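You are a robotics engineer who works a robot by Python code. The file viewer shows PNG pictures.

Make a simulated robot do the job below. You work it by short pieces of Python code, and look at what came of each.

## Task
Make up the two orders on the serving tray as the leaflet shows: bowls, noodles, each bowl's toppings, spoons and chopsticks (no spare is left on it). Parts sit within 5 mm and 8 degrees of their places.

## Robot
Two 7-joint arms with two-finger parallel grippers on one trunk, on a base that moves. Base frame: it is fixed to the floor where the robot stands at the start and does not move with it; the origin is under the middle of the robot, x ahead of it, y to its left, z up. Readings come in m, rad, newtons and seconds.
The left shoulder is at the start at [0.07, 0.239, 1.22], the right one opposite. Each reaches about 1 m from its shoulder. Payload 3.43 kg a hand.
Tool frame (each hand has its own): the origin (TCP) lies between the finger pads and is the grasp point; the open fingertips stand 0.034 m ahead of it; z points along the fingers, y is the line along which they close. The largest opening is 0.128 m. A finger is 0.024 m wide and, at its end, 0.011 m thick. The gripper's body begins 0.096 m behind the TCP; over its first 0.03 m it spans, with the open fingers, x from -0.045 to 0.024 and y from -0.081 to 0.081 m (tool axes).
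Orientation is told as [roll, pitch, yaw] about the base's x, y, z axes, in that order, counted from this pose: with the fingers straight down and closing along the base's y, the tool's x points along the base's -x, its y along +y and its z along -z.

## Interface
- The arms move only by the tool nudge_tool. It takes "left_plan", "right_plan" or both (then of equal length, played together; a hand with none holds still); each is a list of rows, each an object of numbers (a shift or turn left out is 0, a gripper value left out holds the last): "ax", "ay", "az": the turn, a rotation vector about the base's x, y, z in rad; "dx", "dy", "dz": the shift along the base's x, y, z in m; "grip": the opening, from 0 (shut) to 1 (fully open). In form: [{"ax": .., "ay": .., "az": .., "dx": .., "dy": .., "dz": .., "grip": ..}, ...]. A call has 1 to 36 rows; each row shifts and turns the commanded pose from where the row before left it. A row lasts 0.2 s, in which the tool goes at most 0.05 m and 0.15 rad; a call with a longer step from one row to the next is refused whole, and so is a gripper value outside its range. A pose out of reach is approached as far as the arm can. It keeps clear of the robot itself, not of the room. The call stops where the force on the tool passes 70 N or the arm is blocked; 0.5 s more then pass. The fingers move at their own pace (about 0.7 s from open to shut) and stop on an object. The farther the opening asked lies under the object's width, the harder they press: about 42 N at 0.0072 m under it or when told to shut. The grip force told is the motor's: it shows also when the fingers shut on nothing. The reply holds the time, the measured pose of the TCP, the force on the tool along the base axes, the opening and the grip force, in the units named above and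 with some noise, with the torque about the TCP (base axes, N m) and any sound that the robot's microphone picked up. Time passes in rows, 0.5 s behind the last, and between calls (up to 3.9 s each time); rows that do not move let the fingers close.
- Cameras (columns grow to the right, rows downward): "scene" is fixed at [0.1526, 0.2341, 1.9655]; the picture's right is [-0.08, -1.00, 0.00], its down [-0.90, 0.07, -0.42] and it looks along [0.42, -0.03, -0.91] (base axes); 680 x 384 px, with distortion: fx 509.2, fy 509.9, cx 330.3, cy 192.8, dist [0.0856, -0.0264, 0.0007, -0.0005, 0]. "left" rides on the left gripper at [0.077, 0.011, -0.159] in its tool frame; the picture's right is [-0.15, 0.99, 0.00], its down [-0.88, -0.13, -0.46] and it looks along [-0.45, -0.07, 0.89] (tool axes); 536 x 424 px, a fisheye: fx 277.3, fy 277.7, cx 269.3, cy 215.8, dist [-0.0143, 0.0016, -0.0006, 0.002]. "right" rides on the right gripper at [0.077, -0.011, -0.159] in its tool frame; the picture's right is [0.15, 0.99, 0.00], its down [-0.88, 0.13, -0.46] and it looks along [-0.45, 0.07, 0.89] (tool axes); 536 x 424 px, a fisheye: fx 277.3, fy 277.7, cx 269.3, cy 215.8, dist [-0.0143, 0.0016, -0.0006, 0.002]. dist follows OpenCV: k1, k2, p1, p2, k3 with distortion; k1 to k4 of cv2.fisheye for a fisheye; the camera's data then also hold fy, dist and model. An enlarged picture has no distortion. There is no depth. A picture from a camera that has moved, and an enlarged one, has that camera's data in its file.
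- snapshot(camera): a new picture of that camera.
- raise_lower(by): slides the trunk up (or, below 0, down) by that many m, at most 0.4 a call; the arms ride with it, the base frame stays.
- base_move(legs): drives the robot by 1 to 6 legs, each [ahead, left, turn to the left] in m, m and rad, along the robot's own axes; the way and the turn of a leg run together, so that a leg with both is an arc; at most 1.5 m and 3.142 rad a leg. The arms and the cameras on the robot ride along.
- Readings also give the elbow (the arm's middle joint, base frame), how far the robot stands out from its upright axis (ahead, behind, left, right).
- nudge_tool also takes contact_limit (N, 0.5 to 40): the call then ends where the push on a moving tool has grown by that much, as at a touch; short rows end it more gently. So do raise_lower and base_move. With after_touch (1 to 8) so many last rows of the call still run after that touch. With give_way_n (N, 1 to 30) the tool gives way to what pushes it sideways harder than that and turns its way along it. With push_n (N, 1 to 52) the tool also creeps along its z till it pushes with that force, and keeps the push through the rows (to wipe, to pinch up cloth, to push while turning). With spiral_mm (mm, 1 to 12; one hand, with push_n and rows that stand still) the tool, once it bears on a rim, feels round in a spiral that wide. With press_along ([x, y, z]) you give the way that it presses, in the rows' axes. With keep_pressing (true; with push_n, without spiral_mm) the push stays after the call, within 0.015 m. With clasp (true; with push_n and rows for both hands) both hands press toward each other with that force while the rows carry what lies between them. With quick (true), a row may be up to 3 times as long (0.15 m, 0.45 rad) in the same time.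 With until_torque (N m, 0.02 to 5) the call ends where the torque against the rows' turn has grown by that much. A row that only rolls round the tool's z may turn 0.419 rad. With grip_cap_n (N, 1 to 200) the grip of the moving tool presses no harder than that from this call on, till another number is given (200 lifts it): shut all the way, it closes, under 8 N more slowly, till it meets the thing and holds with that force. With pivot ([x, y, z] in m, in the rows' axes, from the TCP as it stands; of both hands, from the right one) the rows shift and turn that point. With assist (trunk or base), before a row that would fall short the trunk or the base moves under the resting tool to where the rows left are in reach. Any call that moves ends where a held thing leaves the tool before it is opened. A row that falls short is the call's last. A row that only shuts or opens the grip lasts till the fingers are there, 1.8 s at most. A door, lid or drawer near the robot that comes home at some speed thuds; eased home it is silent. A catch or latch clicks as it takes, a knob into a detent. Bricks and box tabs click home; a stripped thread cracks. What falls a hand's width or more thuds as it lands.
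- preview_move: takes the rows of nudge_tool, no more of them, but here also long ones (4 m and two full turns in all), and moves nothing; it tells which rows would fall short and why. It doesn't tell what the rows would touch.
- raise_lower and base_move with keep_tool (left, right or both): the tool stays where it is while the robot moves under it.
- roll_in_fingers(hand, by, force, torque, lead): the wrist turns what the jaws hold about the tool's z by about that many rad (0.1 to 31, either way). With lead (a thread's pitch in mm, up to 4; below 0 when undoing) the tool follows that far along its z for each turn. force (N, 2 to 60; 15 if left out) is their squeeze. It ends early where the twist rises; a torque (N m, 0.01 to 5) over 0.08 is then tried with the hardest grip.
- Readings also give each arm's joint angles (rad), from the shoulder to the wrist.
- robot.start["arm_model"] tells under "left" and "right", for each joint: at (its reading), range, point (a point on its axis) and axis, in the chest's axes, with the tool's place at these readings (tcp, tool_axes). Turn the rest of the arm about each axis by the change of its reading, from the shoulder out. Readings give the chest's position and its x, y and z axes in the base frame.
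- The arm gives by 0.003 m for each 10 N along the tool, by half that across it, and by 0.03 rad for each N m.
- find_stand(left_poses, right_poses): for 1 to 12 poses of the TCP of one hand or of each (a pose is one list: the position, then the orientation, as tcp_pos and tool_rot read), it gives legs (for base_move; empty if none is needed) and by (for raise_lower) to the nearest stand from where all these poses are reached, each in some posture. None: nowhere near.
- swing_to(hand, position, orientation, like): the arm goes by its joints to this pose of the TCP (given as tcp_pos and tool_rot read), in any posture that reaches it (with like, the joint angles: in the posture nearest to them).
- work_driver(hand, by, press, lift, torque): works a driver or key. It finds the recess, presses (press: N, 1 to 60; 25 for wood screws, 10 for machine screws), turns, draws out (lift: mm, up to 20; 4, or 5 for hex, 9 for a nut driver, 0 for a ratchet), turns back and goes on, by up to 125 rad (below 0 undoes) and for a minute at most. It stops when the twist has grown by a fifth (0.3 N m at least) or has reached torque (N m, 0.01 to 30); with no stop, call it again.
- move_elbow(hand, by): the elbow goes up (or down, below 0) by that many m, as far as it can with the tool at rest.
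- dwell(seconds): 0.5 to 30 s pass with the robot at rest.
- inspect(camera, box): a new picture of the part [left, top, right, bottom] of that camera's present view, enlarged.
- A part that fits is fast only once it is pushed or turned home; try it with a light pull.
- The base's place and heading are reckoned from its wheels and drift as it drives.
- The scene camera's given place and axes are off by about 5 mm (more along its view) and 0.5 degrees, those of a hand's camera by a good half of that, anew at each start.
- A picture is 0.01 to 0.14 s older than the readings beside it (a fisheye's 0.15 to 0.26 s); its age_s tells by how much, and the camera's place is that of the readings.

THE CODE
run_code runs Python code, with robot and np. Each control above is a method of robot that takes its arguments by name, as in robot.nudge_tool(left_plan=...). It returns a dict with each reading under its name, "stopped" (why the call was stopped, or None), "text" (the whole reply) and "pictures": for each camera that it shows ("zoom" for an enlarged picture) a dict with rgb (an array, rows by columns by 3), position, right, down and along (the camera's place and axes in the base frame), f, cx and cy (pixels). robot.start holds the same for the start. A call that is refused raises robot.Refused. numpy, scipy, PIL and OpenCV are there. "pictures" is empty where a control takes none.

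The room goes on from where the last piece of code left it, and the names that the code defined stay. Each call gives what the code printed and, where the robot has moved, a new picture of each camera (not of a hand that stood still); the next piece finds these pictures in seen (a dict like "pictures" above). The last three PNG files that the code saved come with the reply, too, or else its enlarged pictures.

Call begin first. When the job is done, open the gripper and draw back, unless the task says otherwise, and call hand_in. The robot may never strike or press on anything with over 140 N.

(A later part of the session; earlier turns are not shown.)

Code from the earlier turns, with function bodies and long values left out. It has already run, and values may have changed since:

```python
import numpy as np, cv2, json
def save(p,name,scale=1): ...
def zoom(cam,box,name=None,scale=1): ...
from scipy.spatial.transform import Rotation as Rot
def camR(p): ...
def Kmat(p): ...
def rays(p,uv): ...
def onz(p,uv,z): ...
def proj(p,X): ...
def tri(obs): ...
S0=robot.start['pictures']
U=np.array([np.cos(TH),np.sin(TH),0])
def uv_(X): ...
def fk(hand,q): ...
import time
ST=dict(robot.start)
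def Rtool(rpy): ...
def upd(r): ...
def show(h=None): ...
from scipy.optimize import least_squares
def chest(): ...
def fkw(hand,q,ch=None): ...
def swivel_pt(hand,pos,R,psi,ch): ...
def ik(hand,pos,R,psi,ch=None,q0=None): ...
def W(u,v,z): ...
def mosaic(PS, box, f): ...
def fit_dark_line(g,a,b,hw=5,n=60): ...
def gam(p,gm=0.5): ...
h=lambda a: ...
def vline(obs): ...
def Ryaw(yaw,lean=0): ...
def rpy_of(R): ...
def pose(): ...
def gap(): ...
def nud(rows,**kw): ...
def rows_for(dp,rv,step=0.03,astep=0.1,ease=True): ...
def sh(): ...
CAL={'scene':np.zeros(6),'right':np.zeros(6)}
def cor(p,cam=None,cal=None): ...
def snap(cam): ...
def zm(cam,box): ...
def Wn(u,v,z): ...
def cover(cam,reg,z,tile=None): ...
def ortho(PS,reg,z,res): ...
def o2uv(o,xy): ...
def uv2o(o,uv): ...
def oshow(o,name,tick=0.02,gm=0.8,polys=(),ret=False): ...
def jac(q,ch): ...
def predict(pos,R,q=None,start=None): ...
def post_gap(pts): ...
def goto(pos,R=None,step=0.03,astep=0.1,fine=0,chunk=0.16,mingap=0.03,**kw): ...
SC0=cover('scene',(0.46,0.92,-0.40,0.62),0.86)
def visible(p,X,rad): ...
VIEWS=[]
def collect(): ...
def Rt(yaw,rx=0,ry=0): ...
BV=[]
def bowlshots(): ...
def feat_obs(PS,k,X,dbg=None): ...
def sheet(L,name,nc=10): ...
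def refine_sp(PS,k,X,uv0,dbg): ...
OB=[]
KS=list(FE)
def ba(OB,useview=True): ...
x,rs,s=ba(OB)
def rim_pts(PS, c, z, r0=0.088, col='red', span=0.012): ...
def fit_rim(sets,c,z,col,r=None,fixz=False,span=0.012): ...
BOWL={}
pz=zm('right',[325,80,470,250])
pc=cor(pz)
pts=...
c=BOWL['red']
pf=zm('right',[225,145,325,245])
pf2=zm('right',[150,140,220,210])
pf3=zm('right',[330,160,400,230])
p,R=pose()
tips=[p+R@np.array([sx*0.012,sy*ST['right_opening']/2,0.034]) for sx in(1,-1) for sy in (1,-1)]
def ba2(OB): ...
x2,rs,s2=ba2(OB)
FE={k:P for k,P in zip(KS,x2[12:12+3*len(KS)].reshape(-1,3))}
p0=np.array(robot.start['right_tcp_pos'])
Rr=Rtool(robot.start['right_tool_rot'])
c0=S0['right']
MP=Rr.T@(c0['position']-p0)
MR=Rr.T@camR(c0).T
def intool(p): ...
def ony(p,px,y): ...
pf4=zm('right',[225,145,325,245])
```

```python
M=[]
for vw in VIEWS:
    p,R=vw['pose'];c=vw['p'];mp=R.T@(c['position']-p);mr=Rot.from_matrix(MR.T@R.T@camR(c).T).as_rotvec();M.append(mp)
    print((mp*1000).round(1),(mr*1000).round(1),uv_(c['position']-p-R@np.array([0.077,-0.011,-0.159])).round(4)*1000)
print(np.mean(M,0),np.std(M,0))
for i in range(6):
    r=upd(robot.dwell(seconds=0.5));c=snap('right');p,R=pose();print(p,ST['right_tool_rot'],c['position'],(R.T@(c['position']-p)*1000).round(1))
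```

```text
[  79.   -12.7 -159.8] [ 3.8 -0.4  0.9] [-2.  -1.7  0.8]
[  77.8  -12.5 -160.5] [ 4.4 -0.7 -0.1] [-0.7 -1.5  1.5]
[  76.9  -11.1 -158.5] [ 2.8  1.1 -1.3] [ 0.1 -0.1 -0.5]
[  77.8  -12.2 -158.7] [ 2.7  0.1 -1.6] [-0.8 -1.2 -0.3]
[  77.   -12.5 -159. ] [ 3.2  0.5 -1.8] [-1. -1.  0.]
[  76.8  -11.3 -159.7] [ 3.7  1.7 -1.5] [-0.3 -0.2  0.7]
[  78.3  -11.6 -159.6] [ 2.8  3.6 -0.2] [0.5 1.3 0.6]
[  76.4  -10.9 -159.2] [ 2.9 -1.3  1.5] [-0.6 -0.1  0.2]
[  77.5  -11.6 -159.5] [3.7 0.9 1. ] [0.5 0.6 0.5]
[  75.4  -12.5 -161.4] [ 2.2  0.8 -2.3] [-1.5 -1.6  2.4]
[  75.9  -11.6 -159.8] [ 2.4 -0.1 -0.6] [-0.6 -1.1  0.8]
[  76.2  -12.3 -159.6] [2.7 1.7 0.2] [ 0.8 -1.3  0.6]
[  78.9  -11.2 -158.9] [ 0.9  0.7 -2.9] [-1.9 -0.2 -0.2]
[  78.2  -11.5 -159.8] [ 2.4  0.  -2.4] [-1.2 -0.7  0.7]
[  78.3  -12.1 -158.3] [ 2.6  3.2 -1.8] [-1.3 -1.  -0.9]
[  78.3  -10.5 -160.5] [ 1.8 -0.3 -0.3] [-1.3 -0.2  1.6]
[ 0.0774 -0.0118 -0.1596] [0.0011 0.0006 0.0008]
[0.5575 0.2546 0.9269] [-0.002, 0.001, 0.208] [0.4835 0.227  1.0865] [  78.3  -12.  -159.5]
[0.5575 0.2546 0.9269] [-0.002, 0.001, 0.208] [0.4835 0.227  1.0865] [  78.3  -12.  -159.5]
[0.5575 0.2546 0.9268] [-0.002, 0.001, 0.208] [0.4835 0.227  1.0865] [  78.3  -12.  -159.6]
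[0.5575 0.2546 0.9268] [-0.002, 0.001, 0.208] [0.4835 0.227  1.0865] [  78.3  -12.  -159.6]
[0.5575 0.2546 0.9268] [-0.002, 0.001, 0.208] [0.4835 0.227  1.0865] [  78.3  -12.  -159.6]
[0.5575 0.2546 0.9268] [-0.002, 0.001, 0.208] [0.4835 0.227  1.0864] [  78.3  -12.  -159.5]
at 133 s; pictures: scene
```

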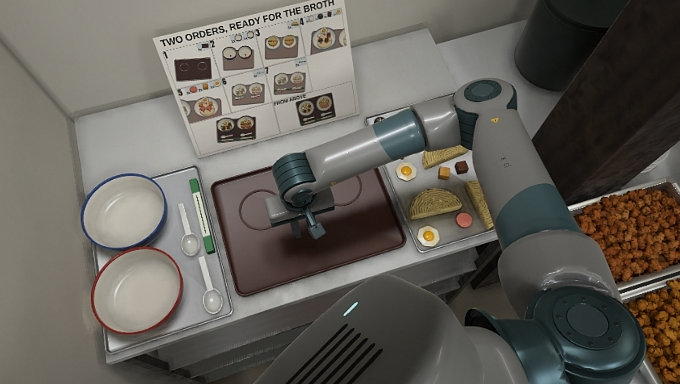

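```python
mrs=np.array([Rot.from_matrix(MR.T@vw['pose'][1].T@camR(vw['p']).T).as_rotvec() for vw in VIEWS])
MR=MR@Rot.from_rotvec(mrs.mean(0)).as_matrix();MP=np.mean(M,0)
u_,_,vt=np.linalg.svd(MR);MR=u_@vt
print(MP,MR)
print('open',onz(intool(pf2),h([(583,440),(585,850)]),0.0335)*1000,onz(intool(pf3),h([(412,493),(295,857)]),0.0335)*1000)
print('closed',onz(intool(pf4),h([(378,338),(675,381)]),0.0335)*1000)
def pose_of(c):
    Rc=camR(c).T;u_,_,vt=np.linalg.svd(Rc);R=u_@vt@MR.T;return np.array(c['position'])-R@MP,R
print('touch',uv_(pose_of(pf)[0]))
# finger profile (x=+0.012 face)
pi=intool(pf4);d=rays(pi,h([(378,338),(210,360),(182,500),(160,562),(75,562),(0,780),(835,440),(857,545),(903,660),(1000,685)]));o_=pi['position'];print((o_+d*((0.012-o_[0])/d[:,0])[:,None])*1000)
r=robot.nudge_tool(right_plan=[dict(grip=0.5)]);print(r['pictures'].keys());upd(r)
_PC={}
def pose():
    if _PC.get('t')!=ST['time']:
        _PC['p']=pose_of(snap('right'));_PC['t']=ST['time']
    return _PC['p']
t=time.time();print(pose(),time.time()-t)
o=ortho(SC0,(0.47,0.84,-0.11,0.33),0.8565,0.0003)
ang=np.linspace(0,6.283,90)
circ=lambda c,r:np.c_[c[0]+r*np.cos(ang),c[1]+r*np.sin(ang)]
oshow(o,'a',polys=[circ(uv_(FE['ringL']),0.052),circ(uv_(FE['ringR']),0.052)])
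```

```text
[ 0.0774 -0.0118 -0.1596] [[ 0.1464 -0.8809 -0.4502]
 [ 0.9892  0.1303  0.0666]
 [ 0.     -0.4551  0.8905]]
open [[ 11.7491 -65.2009  33.5   ]
 [-12.1109 -65.0023  33.5   ]] [[ 11.5048  65.5661  33.5   ]
 [-11.8221  65.6013  33.5   ]]
closed [[ 11.6952 -10.2621  33.5   ]
 [ 11.5985  10.559   33.5   ]]
touch [0.5995 0.1303 0.8874]
[[ 12.     -10.2765  32.6086]
 [ 12.     -21.1259  23.5517]
 [ 12.     -20.7895  -0.7351]
 [ 12.     -21.1793  -9.9705]
 [ 12.     -25.6884 -11.4966]
 [ 12.     -26.0201 -37.2975]
 [ 12.      20.8181  24.913 ]
 [ 12.      20.0843   6.6308]
 [ 12.      20.7214  -9.7287]
 [ 12.      26.0294 -11.3688]]
dict_keys([])
(array([0.5583, 0.2558, 0.9266]), array([[-0.978 , -0.2087, -0.0009],
       [-0.2087,  0.978 , -0.0023],
       [ 0.0014, -0.0021, -1.    ]])) 1.1197168827056885
at 134 s; pictures: scene, right, a.png
```

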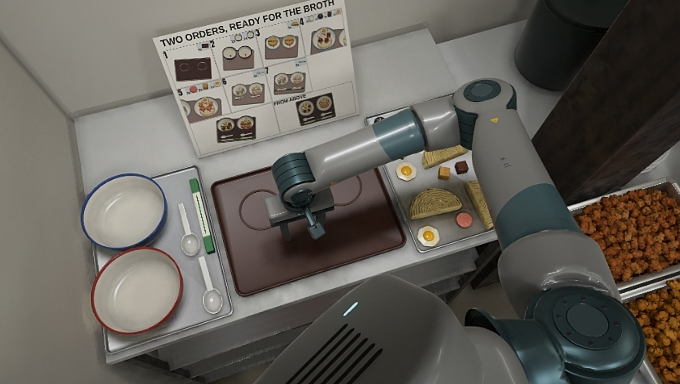

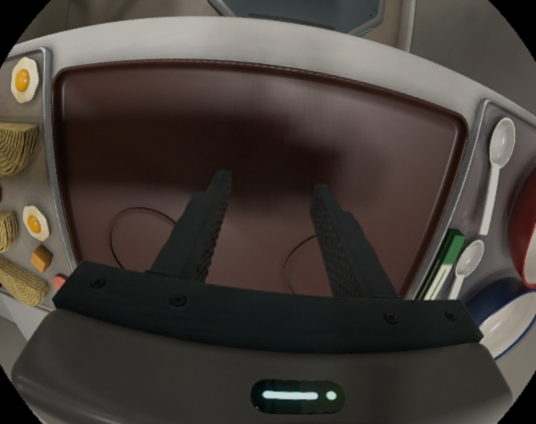

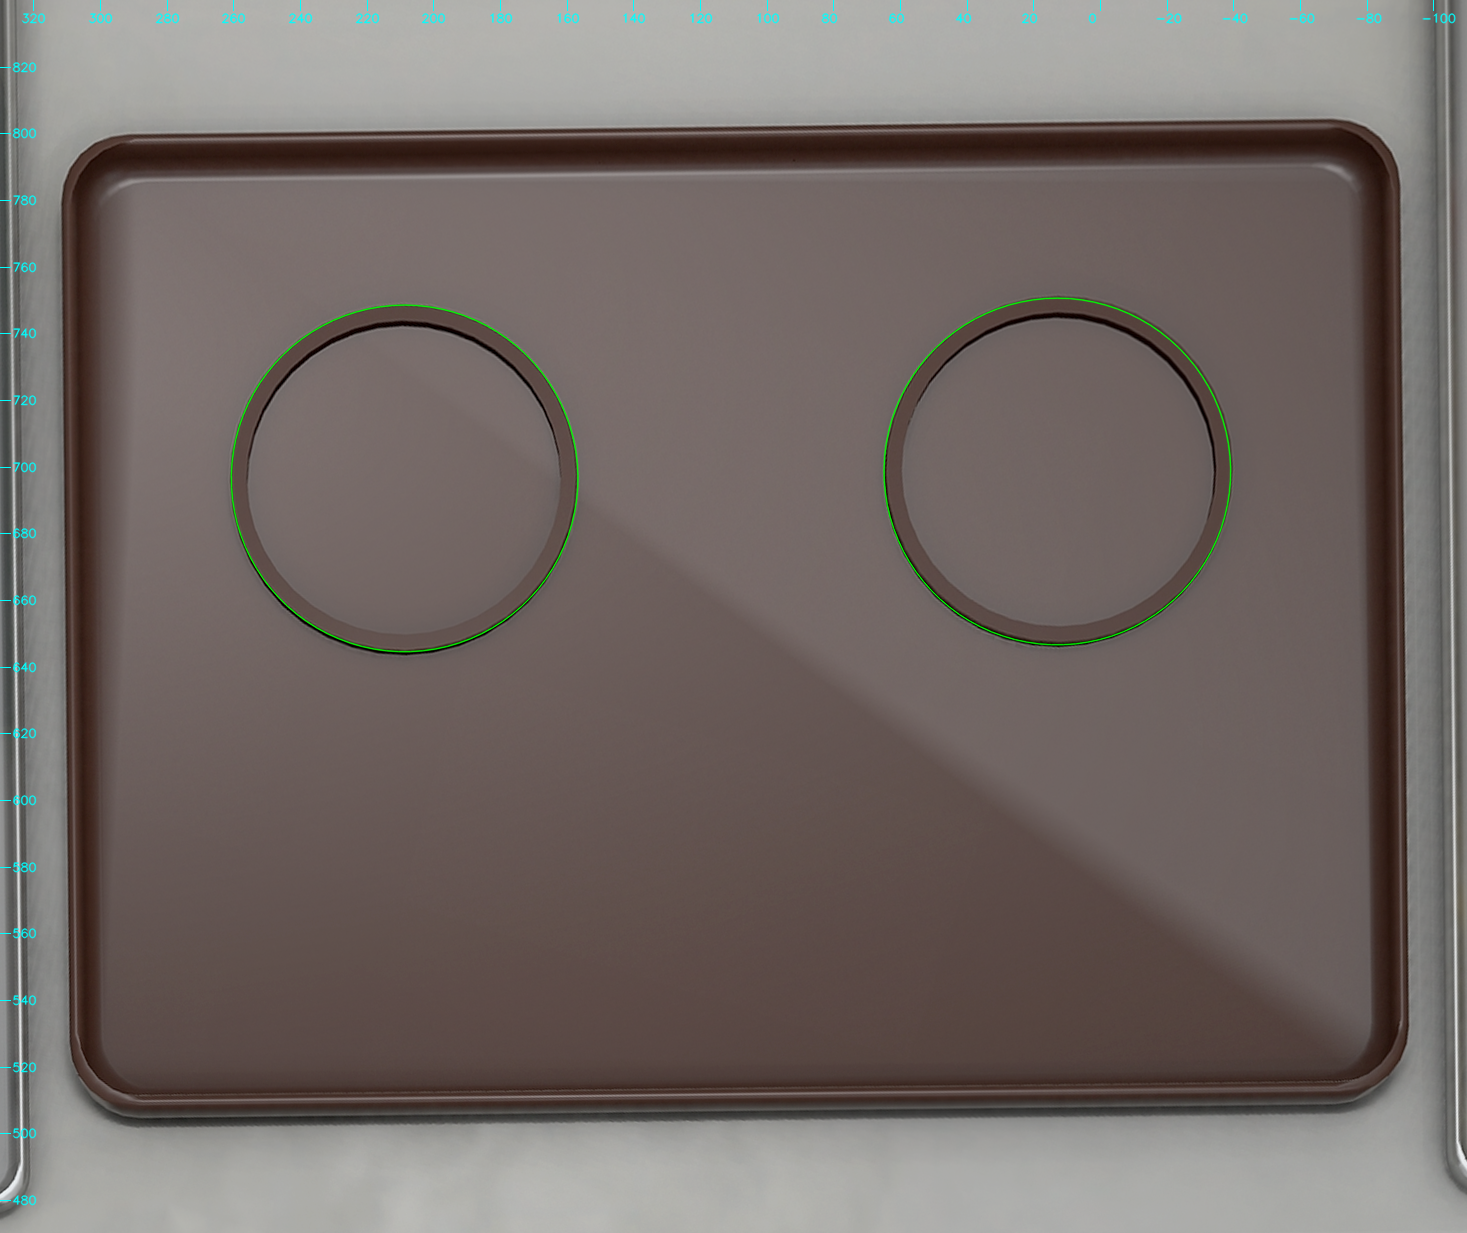

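```python
ZT=0.8536
for col in ('red','blue'):
    y=BOWL[col];y,e,n=fit_rim([b[col] for b in BV]+[SC0],y[:2],y[2]-0.0025,col);print(col,y,e,n);BOWL[col]=y
goto(W(0.74,0.34,1.0),Rt(0));nud([dict(grip=1)]);sh()
UA=cover('right',(0.47,0.83,0.31,0.42),0.868)
goto(W(0.70,0.22,0.97),Rt(0,10));sh()
UB=cover('right',(0.47,0.83,0.31,0.42),0.868)
reg=(0.47,0.84,0.30,0.43)
save(np.hstack([oshow(ortho(P,reg,0.870,0.0003),'',ret=True) for P in (UA,UB,SC0)]),'a.png')
```

```text
red [0.572  0.4912 0.916  0.0855] 0.0005063433474795515 [126, 126, 107, 90, 126]
blue [0.7551 0.4931 0.9173 0.0853] 0.0005678936495446402 [99, 110, 52, 23, 126]
uvz [0.7393 0.3402 1.001 ] rpy [-0.1 -0.   0.2] F [0.3, 0.4, -0.1] T [0.04, 0.03, 0.0] op 0.128 0.1 elb [0.599 0.032 1.283] gap 0.362 q [ 1.33 -0.2  -1.61  1.03 -1.78  1.46 -1.89] cz 1.382
uvz [0.6993 0.219  0.9678] rpy [10.4  0.1  0. ] F [0.2, 0.1, 0.6] T [0.01, 0.0, -0.01] op 0.128 0.1 elb [ 0.601 -0.144  1.241] gap 0.224 q [ 1.23  0.21 -1.59  1.57 -1.86  1.31 -1.78] cz 1.383
at 141 s; pictures: scene, right, a.png
```

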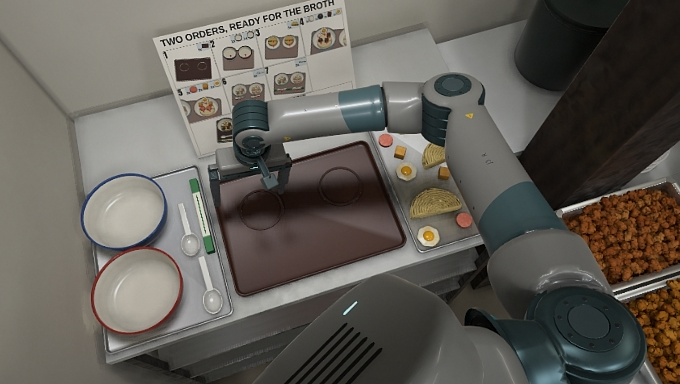

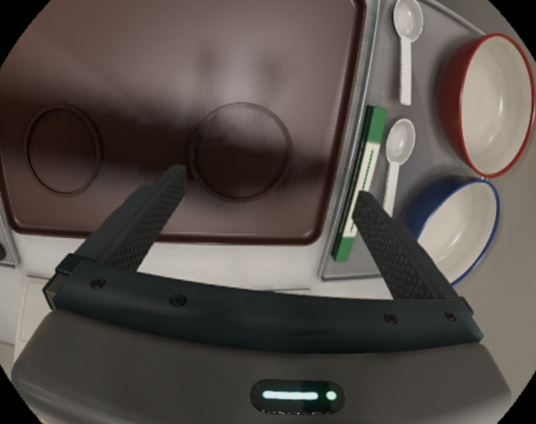

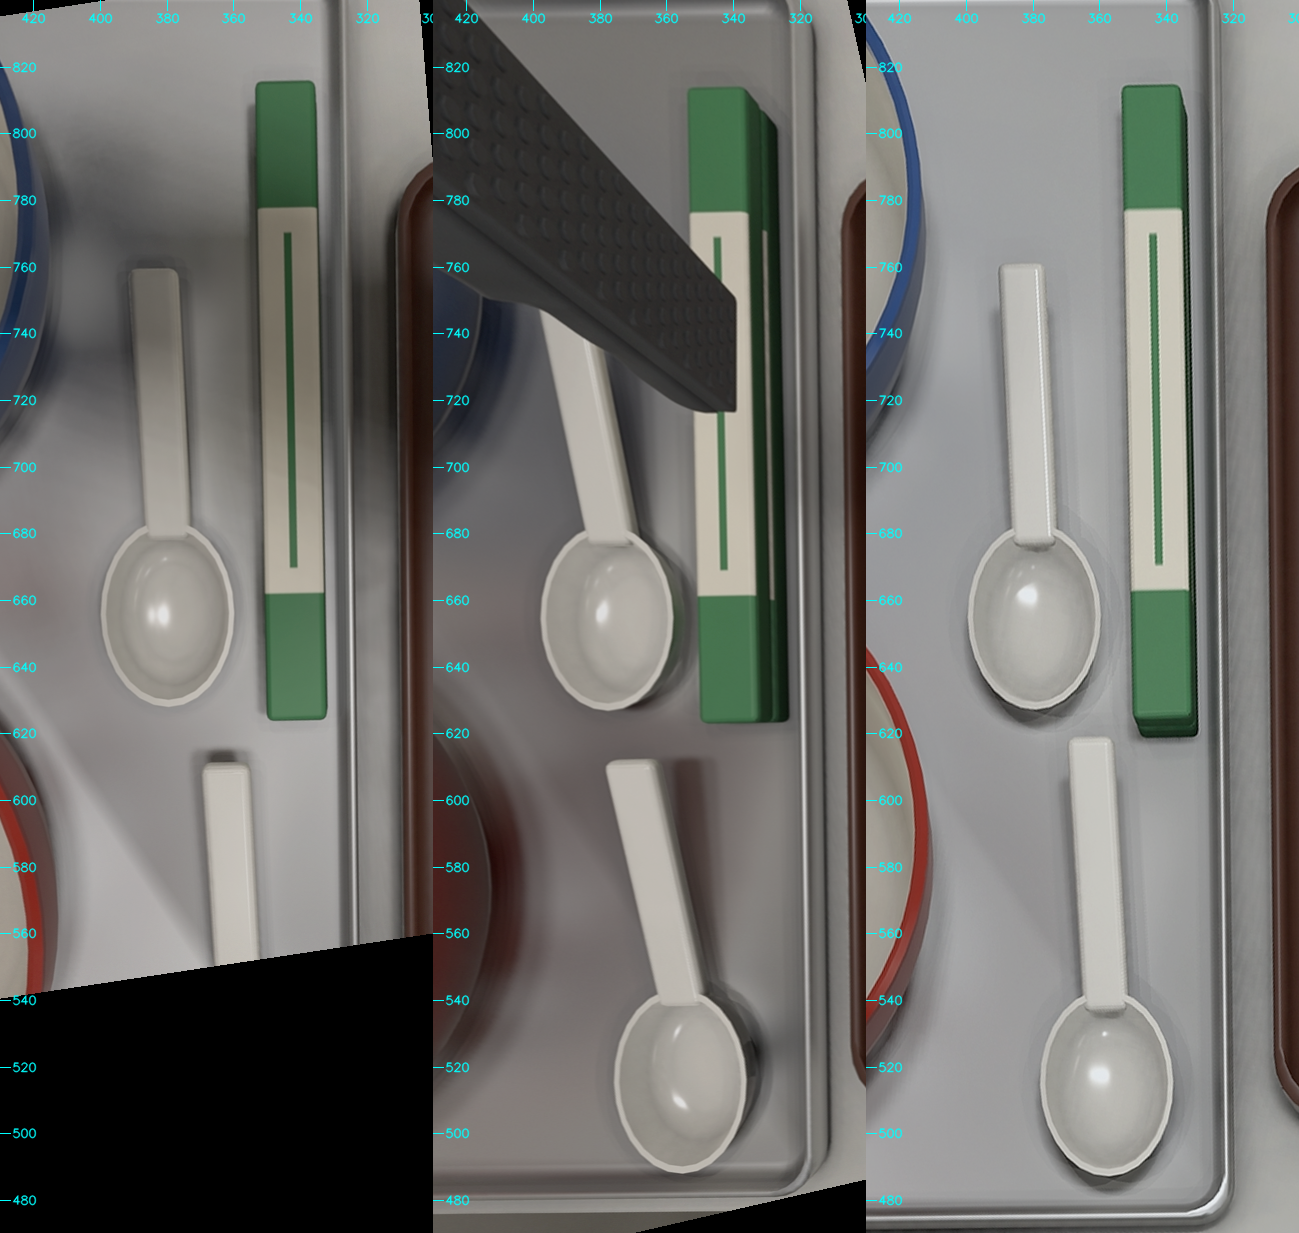

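```python
def otri(items):
    A=np.zeros((3,3));b=np.zeros(3);L=[]
    for PS,o,xy in items:
        O=uv_(cor(PS[0])['position']);X=np.r_[o2uv(o,xy),o['z']];d=(X-O)/np.linalg.norm(X-O);Mx=np.eye(3)-np.outer(d,d);A+=Mx;b+=Mx@O;L.append((Mx,O))
    X=np.linalg.solve(A,b);return (X*1000).round(1),[round(float(np.linalg.norm(Mx@(X-O)))*1000,1) for Mx,O in L]
oo=dict(reg=reg,z=0.870,res=0.0003)
print('sp2 end',otri([(UA,oo,(226,767)),(UB,oo,(630-433,763)),(SC0,oo,(1091-866,740))]))
print('sp2 root',otri([(UB,oo,(679-433,1003)),(SC0,oo,(1106-866,1007))]))
print('sp1 end',otri([(UA,oo,(154,270)),(SC0,oo,(1021-866,266))]))
print('sp1 root',otri([(UA,oo,(167,536)),(UB,oo,(606-433,540)),(SC0,oo,(1035-866,542))]))
print('stripe far',otri([(UA,oo,(287.5,233)),(UB,oo,(717-433,237)),(SC0,oo,(1153-866,234))]))
print('stripe near',otri([(UA,oo,(294,567)),(UB,oo,(724-433,570)),(SC0,oo,(1159-866,564))]))
```

```text
sp2 end (array([612.3, 360.3, 884. ]), [0.3, 0.6, 0.4])
sp2 root (array([538.4, 358.2, 867.6]), [0.3, 0.3])
sp1 end (array([756.6, 382.3, 877. ]), [0.1, 0.1])
sp1 root (array([678.9, 380.2, 867.1]), [0.5, 0.3, 0.4])
stripe far (array([768.9, 343.8, 871.4]), [0.6, 0.8, 0.2])
stripe near (array([669.5, 341.7, 871.8]), [0.4, 0.8, 0.5])
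at 141 s; pictures: none, as the robot has not moved
```

```python
def g_of(w): return float(np.clip(w/0.128,0,1))
def bowl_grasp(c,a,lean=17):
    n=np.array([-np.sin(np.radians(a)),-np.cos(np.radians(a))]);R=Ryaw(-a,lean)
    mid=W(c[0]+n[0]*0.085,c[1]+n[1]*0.085,0.9035);return mid-R[:,2]*0.018,R
Pg,Rg=bowl_grasp(BOWL['blue'],35)
nud([dict(grip=g_of(0.026))])
goto(Pg-Rg[:,2]*0.07,Rg,fine=2);sh()
goto(Pg-Rg[:,2]*0.04,Rg,fine=2);sh()
save(gam(zm('right',[190,100,370,280]),0.7),'a.png',2)
```

```text
uvz [0.6905 0.402  0.9892] rpy [ 17.2   0.2 -35.1] F [0.2, 0.5, -0.2] T [0.0, 0.03, -0.01] op 0.0257 0.1 elb [0.592 0.014 1.225] gap 0.354 q [ 1.19 -0.16 -1.54  1.33 -2.1   1.3  -1.03] cz 1.383
uvz [0.6966 0.4096 0.9582] rpy [ 17.  -0. -35.] F [0.5, 0.3, -0.6] T [-0.02, 0.02, -0.01] op 0.0257 0.1 elb [0.582 0.021 1.214] gap 0.360 q [ 1.15 -0.18 -1.56  1.25 -2.13  1.26 -1.07] cz 1.383
at 149 s; pictures: scene, right, a.png
```

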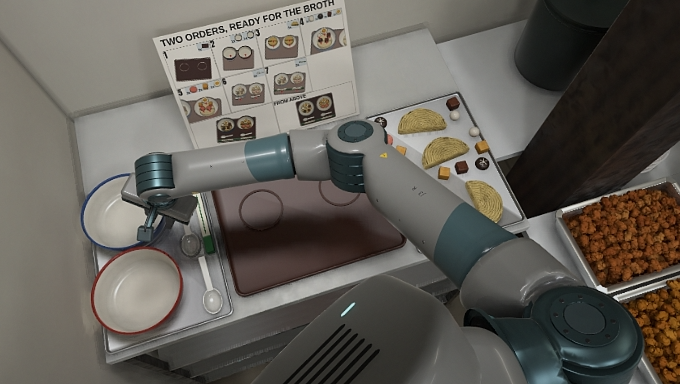

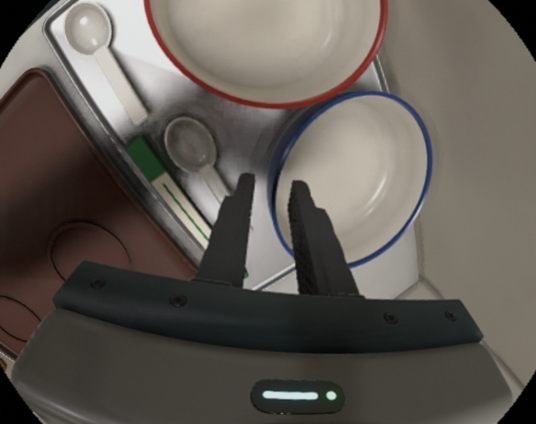

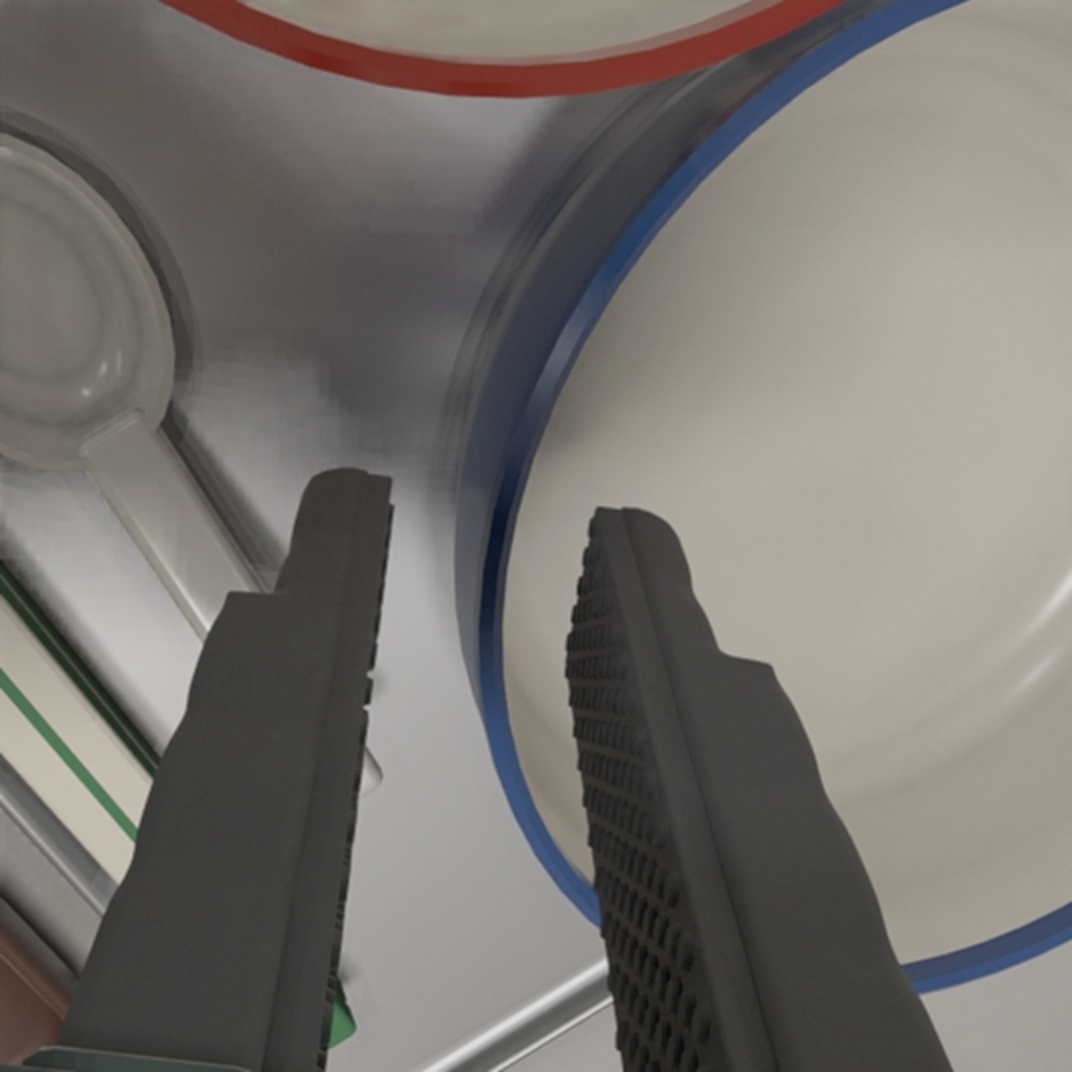

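```python
ok=goto(Pg,Rg,step=0.005,contact_limit=4);sh()
def close_to(w_from,w_to,n=6,**kw):
    return nud([dict(grip=g_of(w)) for w in np.linspace(w_from,w_to,n+1)[1:]]+[{},{}],**kw)
if ok:
    close_to(0.026,0.008,3);sh()
    nud([dict(grip=0.0),{},{}]);sh()
save(gam(zm('right',[190,80,470,300]),0.7),'a.png',2)
```

```text
uvz [0.7038 0.4186 0.9208] rpy [ 17.   -0.1 -34.9] F [0.2, -0.3, 1.0] T [0.03, -0.04, 0.01] op 0.0257 0.0 elb [0.569 0.039 1.201] gap 0.370 q [ 1.11 -0.22 -1.59  1.13 -2.15  1.19 -1.13] cz 1.383
uvz [0.7035 0.4181 0.9214] rpy [ 16.8  -0.1 -35. ] F [-0.8, 1.0, 0.7] T [0.03, 0.03, 0.03] op 0.0074 0.4 elb [0.567 0.037 1.195] gap 0.371 q [ 1.11 -0.22 -1.58  1.12 -2.14  1.19 -1.13] cz 1.383
uvz [0.7034 0.4195 0.9209] rpy [ 16.7   0.1 -34.9] F [-1.0, 0.0, -0.6] T [-0.18, 0.1, 0.03] op 0.0033 35.2 elb [0.569 0.041 1.199] gap 0.371 q [ 1.11 -0.22 -1.58  1.12 -2.14  1.19 -1.13] cz 1.383
at 154 s; pictures: scene, right, a.png
```

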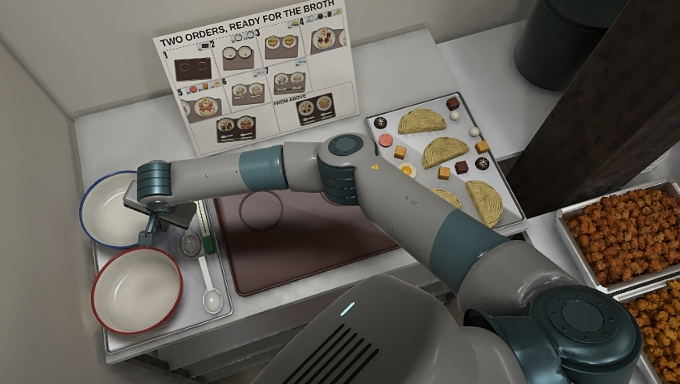

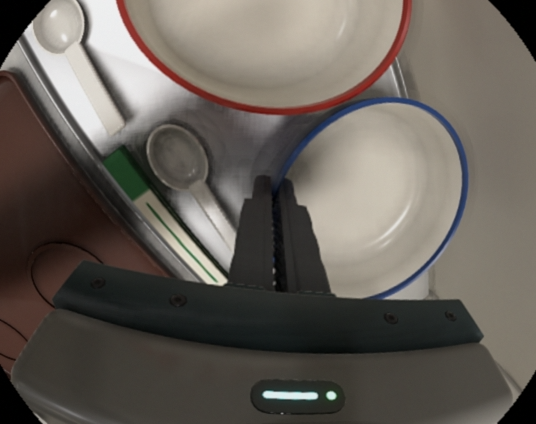

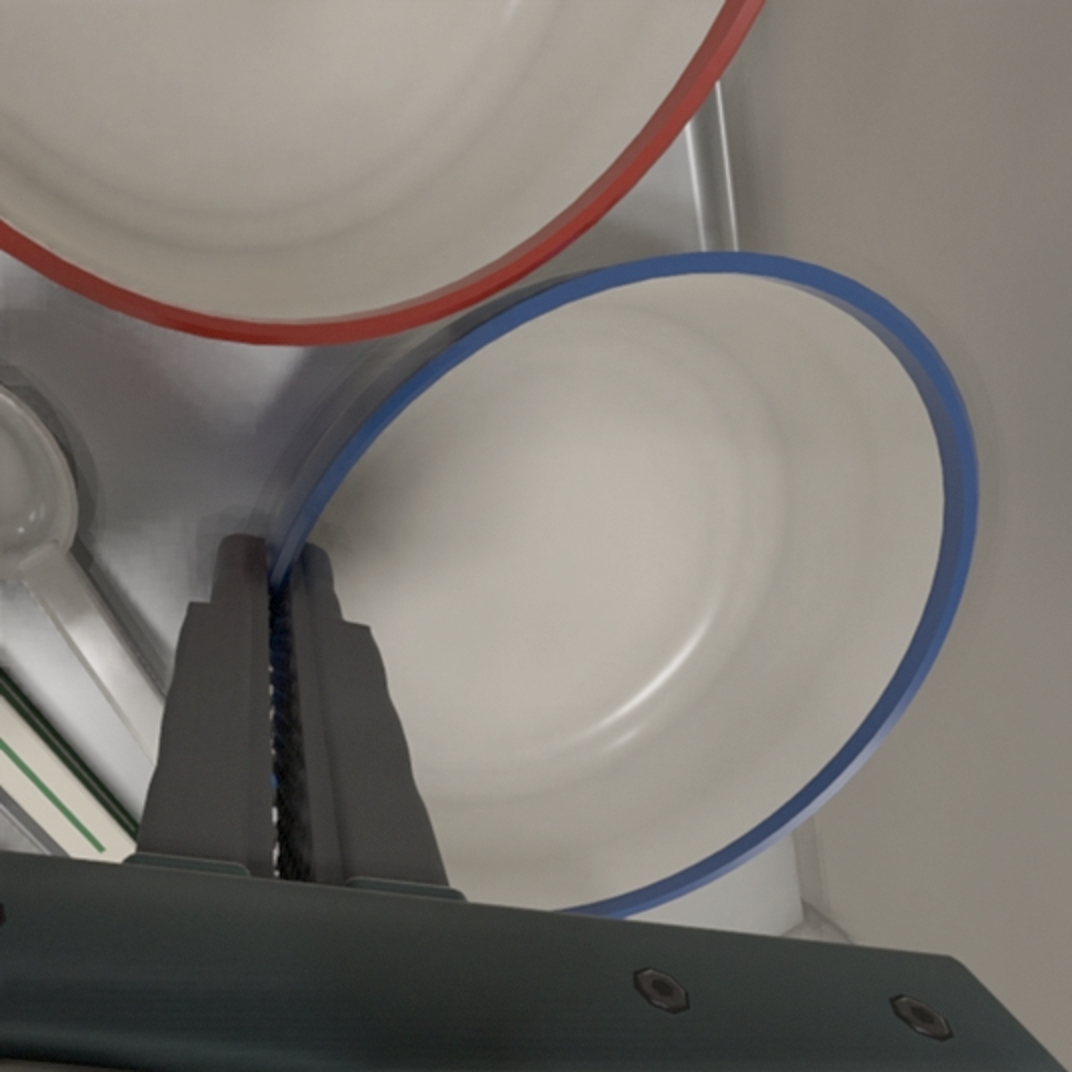

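```python
p,R=pose();goto(p+np.array([0,0,0.02])+U*0.002,step=0.005);sh()
p,R=pose();goto(p+np.array([0,0,0.045]),step=0.012);sh()
RL=np.array([0.6965,0.2087]);RR=np.array([0.6992,0.0127])
dlt=RL-BOWL['blue'][:2]
goto(Pg+W(dlt[0],dlt[1],0.065),step=0.02);sh()
def rim_rays(PS,c3,col,span=0.016):
    o,uv=rim_pts(PS,c3[:2],c3[2],0.0855,col,span)
    O=uv_(cor(PS[0])['position']);X=np.c_[uv,np.full(len(uv),c3[2])];return O,X-O,o,uv
def fit_circle3(RY,c0,r=0.0854):
    def res(y):
        n=np.array([y[3],y[4],1]);n/=np.linalg.norm(n);out=[]
        for O,D in RY:
            t=((y[:3]-O)@n)/(D@n);P=O+D*t[:,None];out.append(np.linalg.norm(P-y[:3],axis=1)-r)
        return np.concatenate(out)
    s=least_squares(res,np.r_[c0,0,0],loss='cauchy',f_scale=0.0005,x_scale=[.001,.001,.001,.01,.01]);return s.x,np.median(np.abs(res(s.x)))
def meas_bowl(c,col,show=True):
    reg=(c[0]-.1,c[0]+.1,c[1]-.1,c[1]+.1);sets=[cover('right',reg,c[2],tile=(200,200)),cover('scene',reg,c[2],tile=(150,85))]
    for it in range(2):
        RS=[rim_rays(PS,c,col) for PS in sets];y,e=fit_circle3([r[:2] for r in RS if len(r[1])>5],c);c=y[:3]
    print('bowl',col,(y[:3]*1000).round(1),'tilt deg',np.degrees(y[3:]).round(2),'err',round(e*1000,2),[len(r[1]) for r in RS])
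    if show: save(np.hstack([oshow(r[2],'',polys=[r[3]] if len(r[3]) else [],ret=True) for r in RS]),'a.png')
    return y
yb=meas_bowl(np.r_[RL,0.9168+0.07],'blue')
```

```text
uvz [0.7059 0.4191 0.9392] rpy [ 16.6   0.2 -35. ] F [-0.2, 0.0, -2.1] T [-0.2, 0.06, 0.0] op 0.0033 35.3 elb [0.575 0.039 1.211] gap 0.369 q [ 1.14 -0.22 -1.57  1.15 -2.12  1.22 -1.12] cz 1.383
uvz [0.705  0.4192 0.9871] rpy [ 16.9   0.3 -34.9] F [-0.1, -0.6, -2.1] T [-0.19, 0.07, 0.0] op 0.0033 34.9 elb [0.583 0.031 1.233] gap 0.364 q [ 1.2  -0.21 -1.54  1.22 -2.08  1.28 -1.09] cz 1.383
uvz [0.6442 0.1341 0.9847] rpy [ 17.    0.4 -34.8] F [0.8, -0.1, -2.7] T [-0.18, 0.07, 0.0] op 0.0033 34.7 elb [ 0.56  -0.257  1.225] gap 0.111 q [ 1.15  0.48 -1.56  2.02 -2.14  1.32 -0.98] cz 1.382
bowl blue [697.4 205.9 989.6] tilt deg [-4.68 -7.11] err 0.47 [64, 96]
at 163 s; pictures: scene, right, a.png
```

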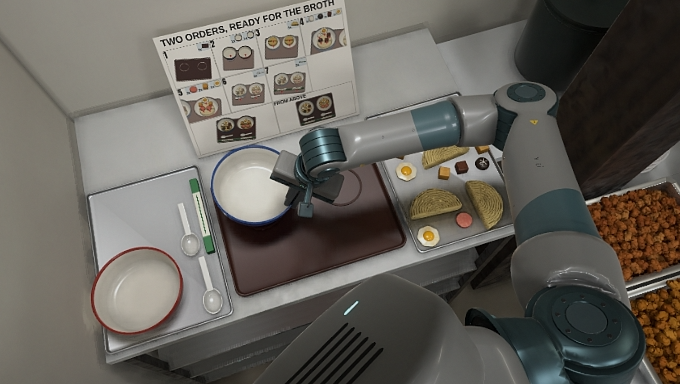

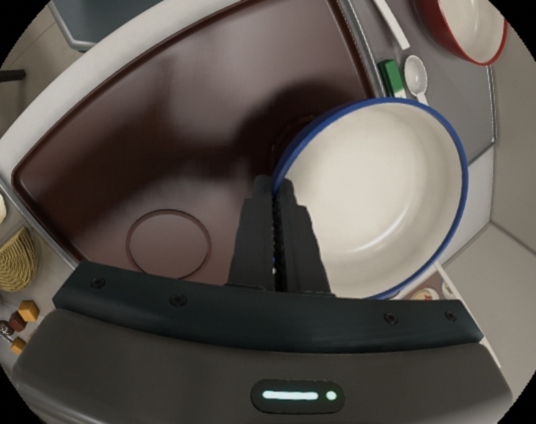

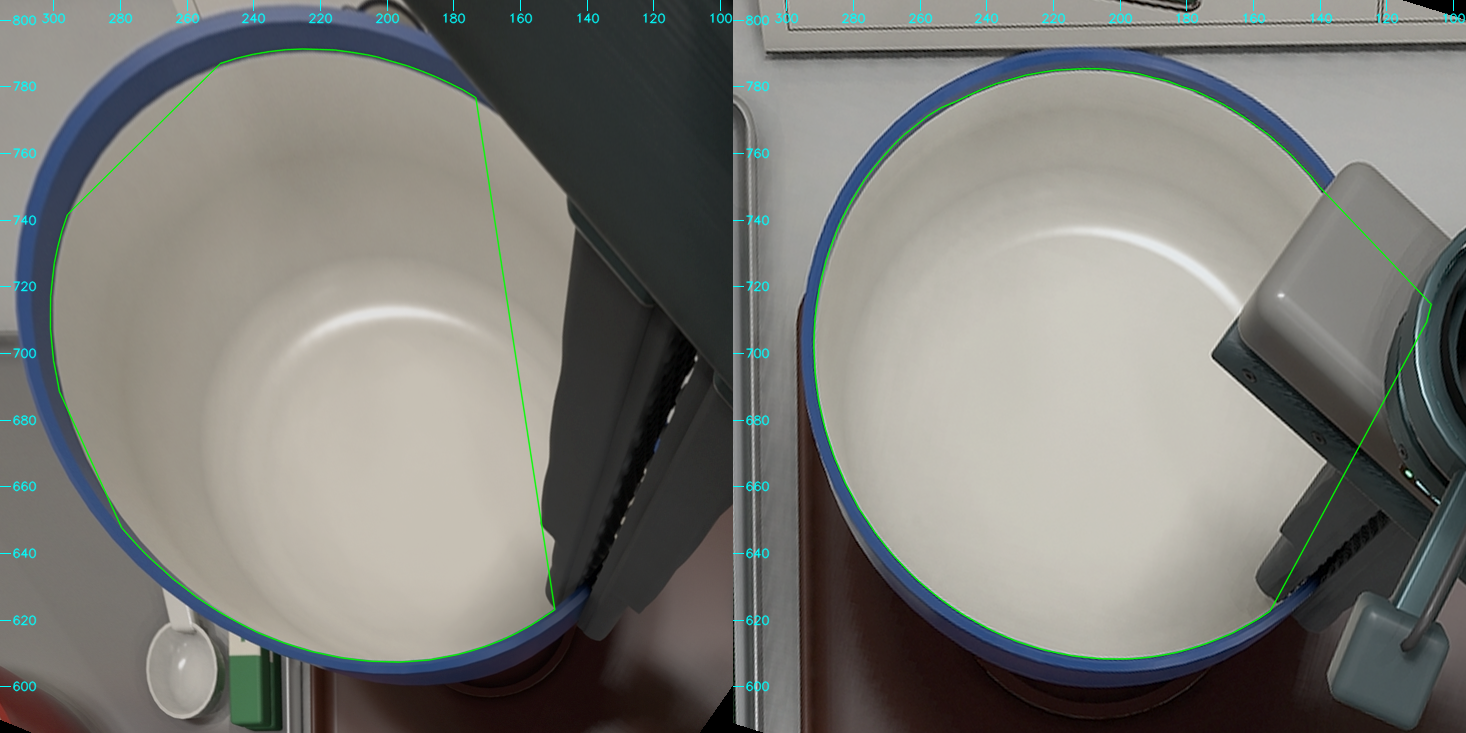

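```python
def level_to(y,c_t,**kw):
    n=W(y[3],y[4],1.0);n/=np.linalg.norm(n);ax=np.cross(n,[0,0,1.]);Q=Rot.from_rotvec(ax/np.linalg.norm(ax)*np.arcsin(np.linalg.norm(ax))).as_matrix()
    p,R=pose();c=W(*y[:3]);return goto(W(*c_t)+Q@(p-c),Q@R,**kw)
level_to(yb,np.r_[RL,0.945],step=0.012,astep=0.04,fine=1);sh()
yb=meas_bowl(np.r_[RL,0.945],'blue')
level_to(yb,np.r_[RL,0.926],step=0.008,astep=0.04,fine=2);sh()
yb=meas_bowl(np.r_[RL,0.926],'blue')
```

```text
uvz [0.6431 0.1367 0.9537] rpy [  8.7  -0.1 -34.9] F [-0.3, 0.1, -2.8] T [-0.17, 0.11, 0.0] op 0.0033 35.8 elb [ 0.572 -0.229  1.219] gap 0.143 q [ 1.15  0.4  -1.6   1.9  -2.08  1.39 -1.01] cz 1.382
bowl blue [695.3 208.4 947.1] tilt deg [0.17 0.86] err 0.26 [81, 93]
uvz [0.6416 0.1375 0.9323] rpy [  9.5   0.3 -34.9] F [0.9, 0.1, -1.8] T [-0.17, 0.08, 0.03] op 0.0033 35.1 elb [ 0.567 -0.229  1.205] gap 0.142 q [ 1.12  0.41 -1.61  1.88 -2.12  1.35 -1.02] cz 1.382
bowl blue [695.5 209.4 925.8] tilt deg [ 0.05 -0.38] err 0.34 [77, 95]
at 168 s; pictures: scene, right, a.png
```

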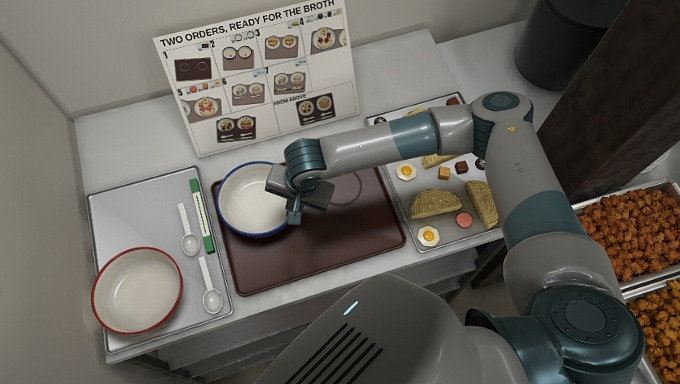

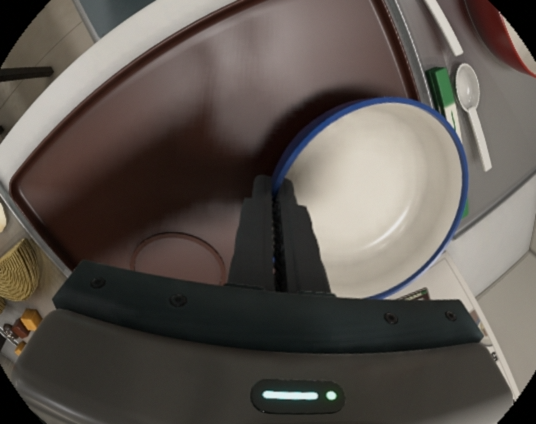

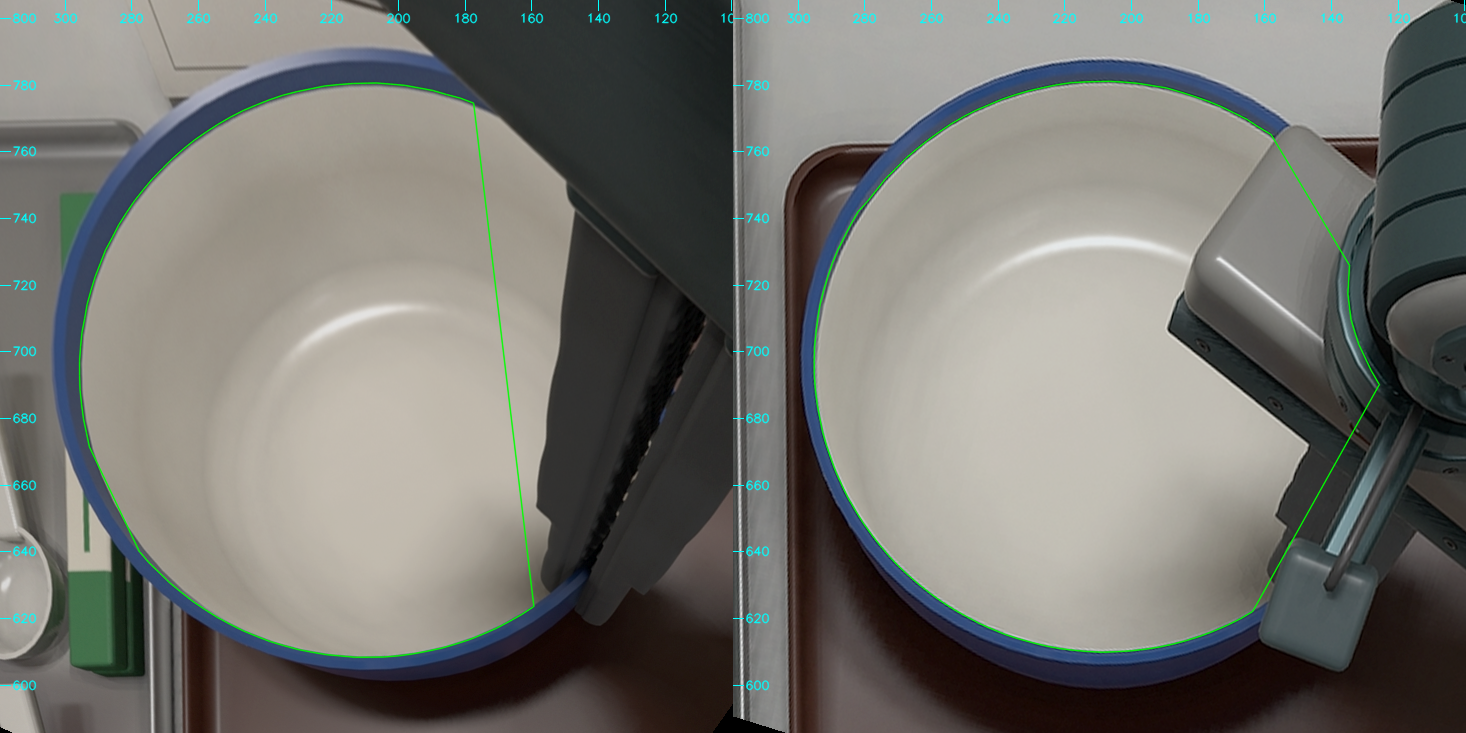

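```python
def rel(du=0,dv=0,dz=0,n=1,**kw):
    d=W(du,dv,dz)/n;return nud([dict(dx=float(d[0]),dy=float(d[1]),dz=float(d[2]))]*n,**kw)
rel(0.0013,-0.0005,-0.002);sh()
r=rel(0,0,-0.014,14,contact_limit=3);sh()
upd(robot.dwell(seconds=0.5));sh()
yb=meas_bowl(np.r_[RL,0.917],'blue')
```

```text
uvz [0.6442 0.1369 0.9305] rpy [  9.6   0.3 -34.9] F [0.3, -0.4, -2.5] T [-0.17, 0.06, -0.04] op 0.0033 34.8 elb [ 0.564 -0.227  1.204] gap 0.142 q [ 1.12  0.41 -1.61  1.88 -2.12  1.34 -1.03] cz 1.382
STOPPED: stopped in row 12 (right hand): the force on the tool changed by as much as was asked; the commanded pose now lies on the row's line, as far along as the tool got
uvz [0.6439 0.1361 0.9214] rpy [  9.6   0.2 -35. ] F [-0.4, 0.0, -1.2] T [-0.18, 0.02, -0.02] op 0.0033 34.9 elb [ 0.564 -0.228  1.202] gap 0.144 q [ 1.11  0.4  -1.62  1.86 -2.13  1.33 -1.03] cz 1.382
uvz [0.6438 0.1362 0.9214] rpy [  9.6   0.2 -34.9] F [-0.5, 0.6, -1.4] T [-0.22, 0.07, 0.03] op 0.0033 34.8 elb [ 0.564 -0.228  1.202] gap 0.143 q [ 1.11  0.4  -1.62  1.86 -2.13  1.33 -1.03] cz 1.382
bowl blue [696.7 209.  915.3] tilt deg [-0.41  0.17] err 0.37 [78, 94]
at 172 s; pictures: scene, right, a.png
```

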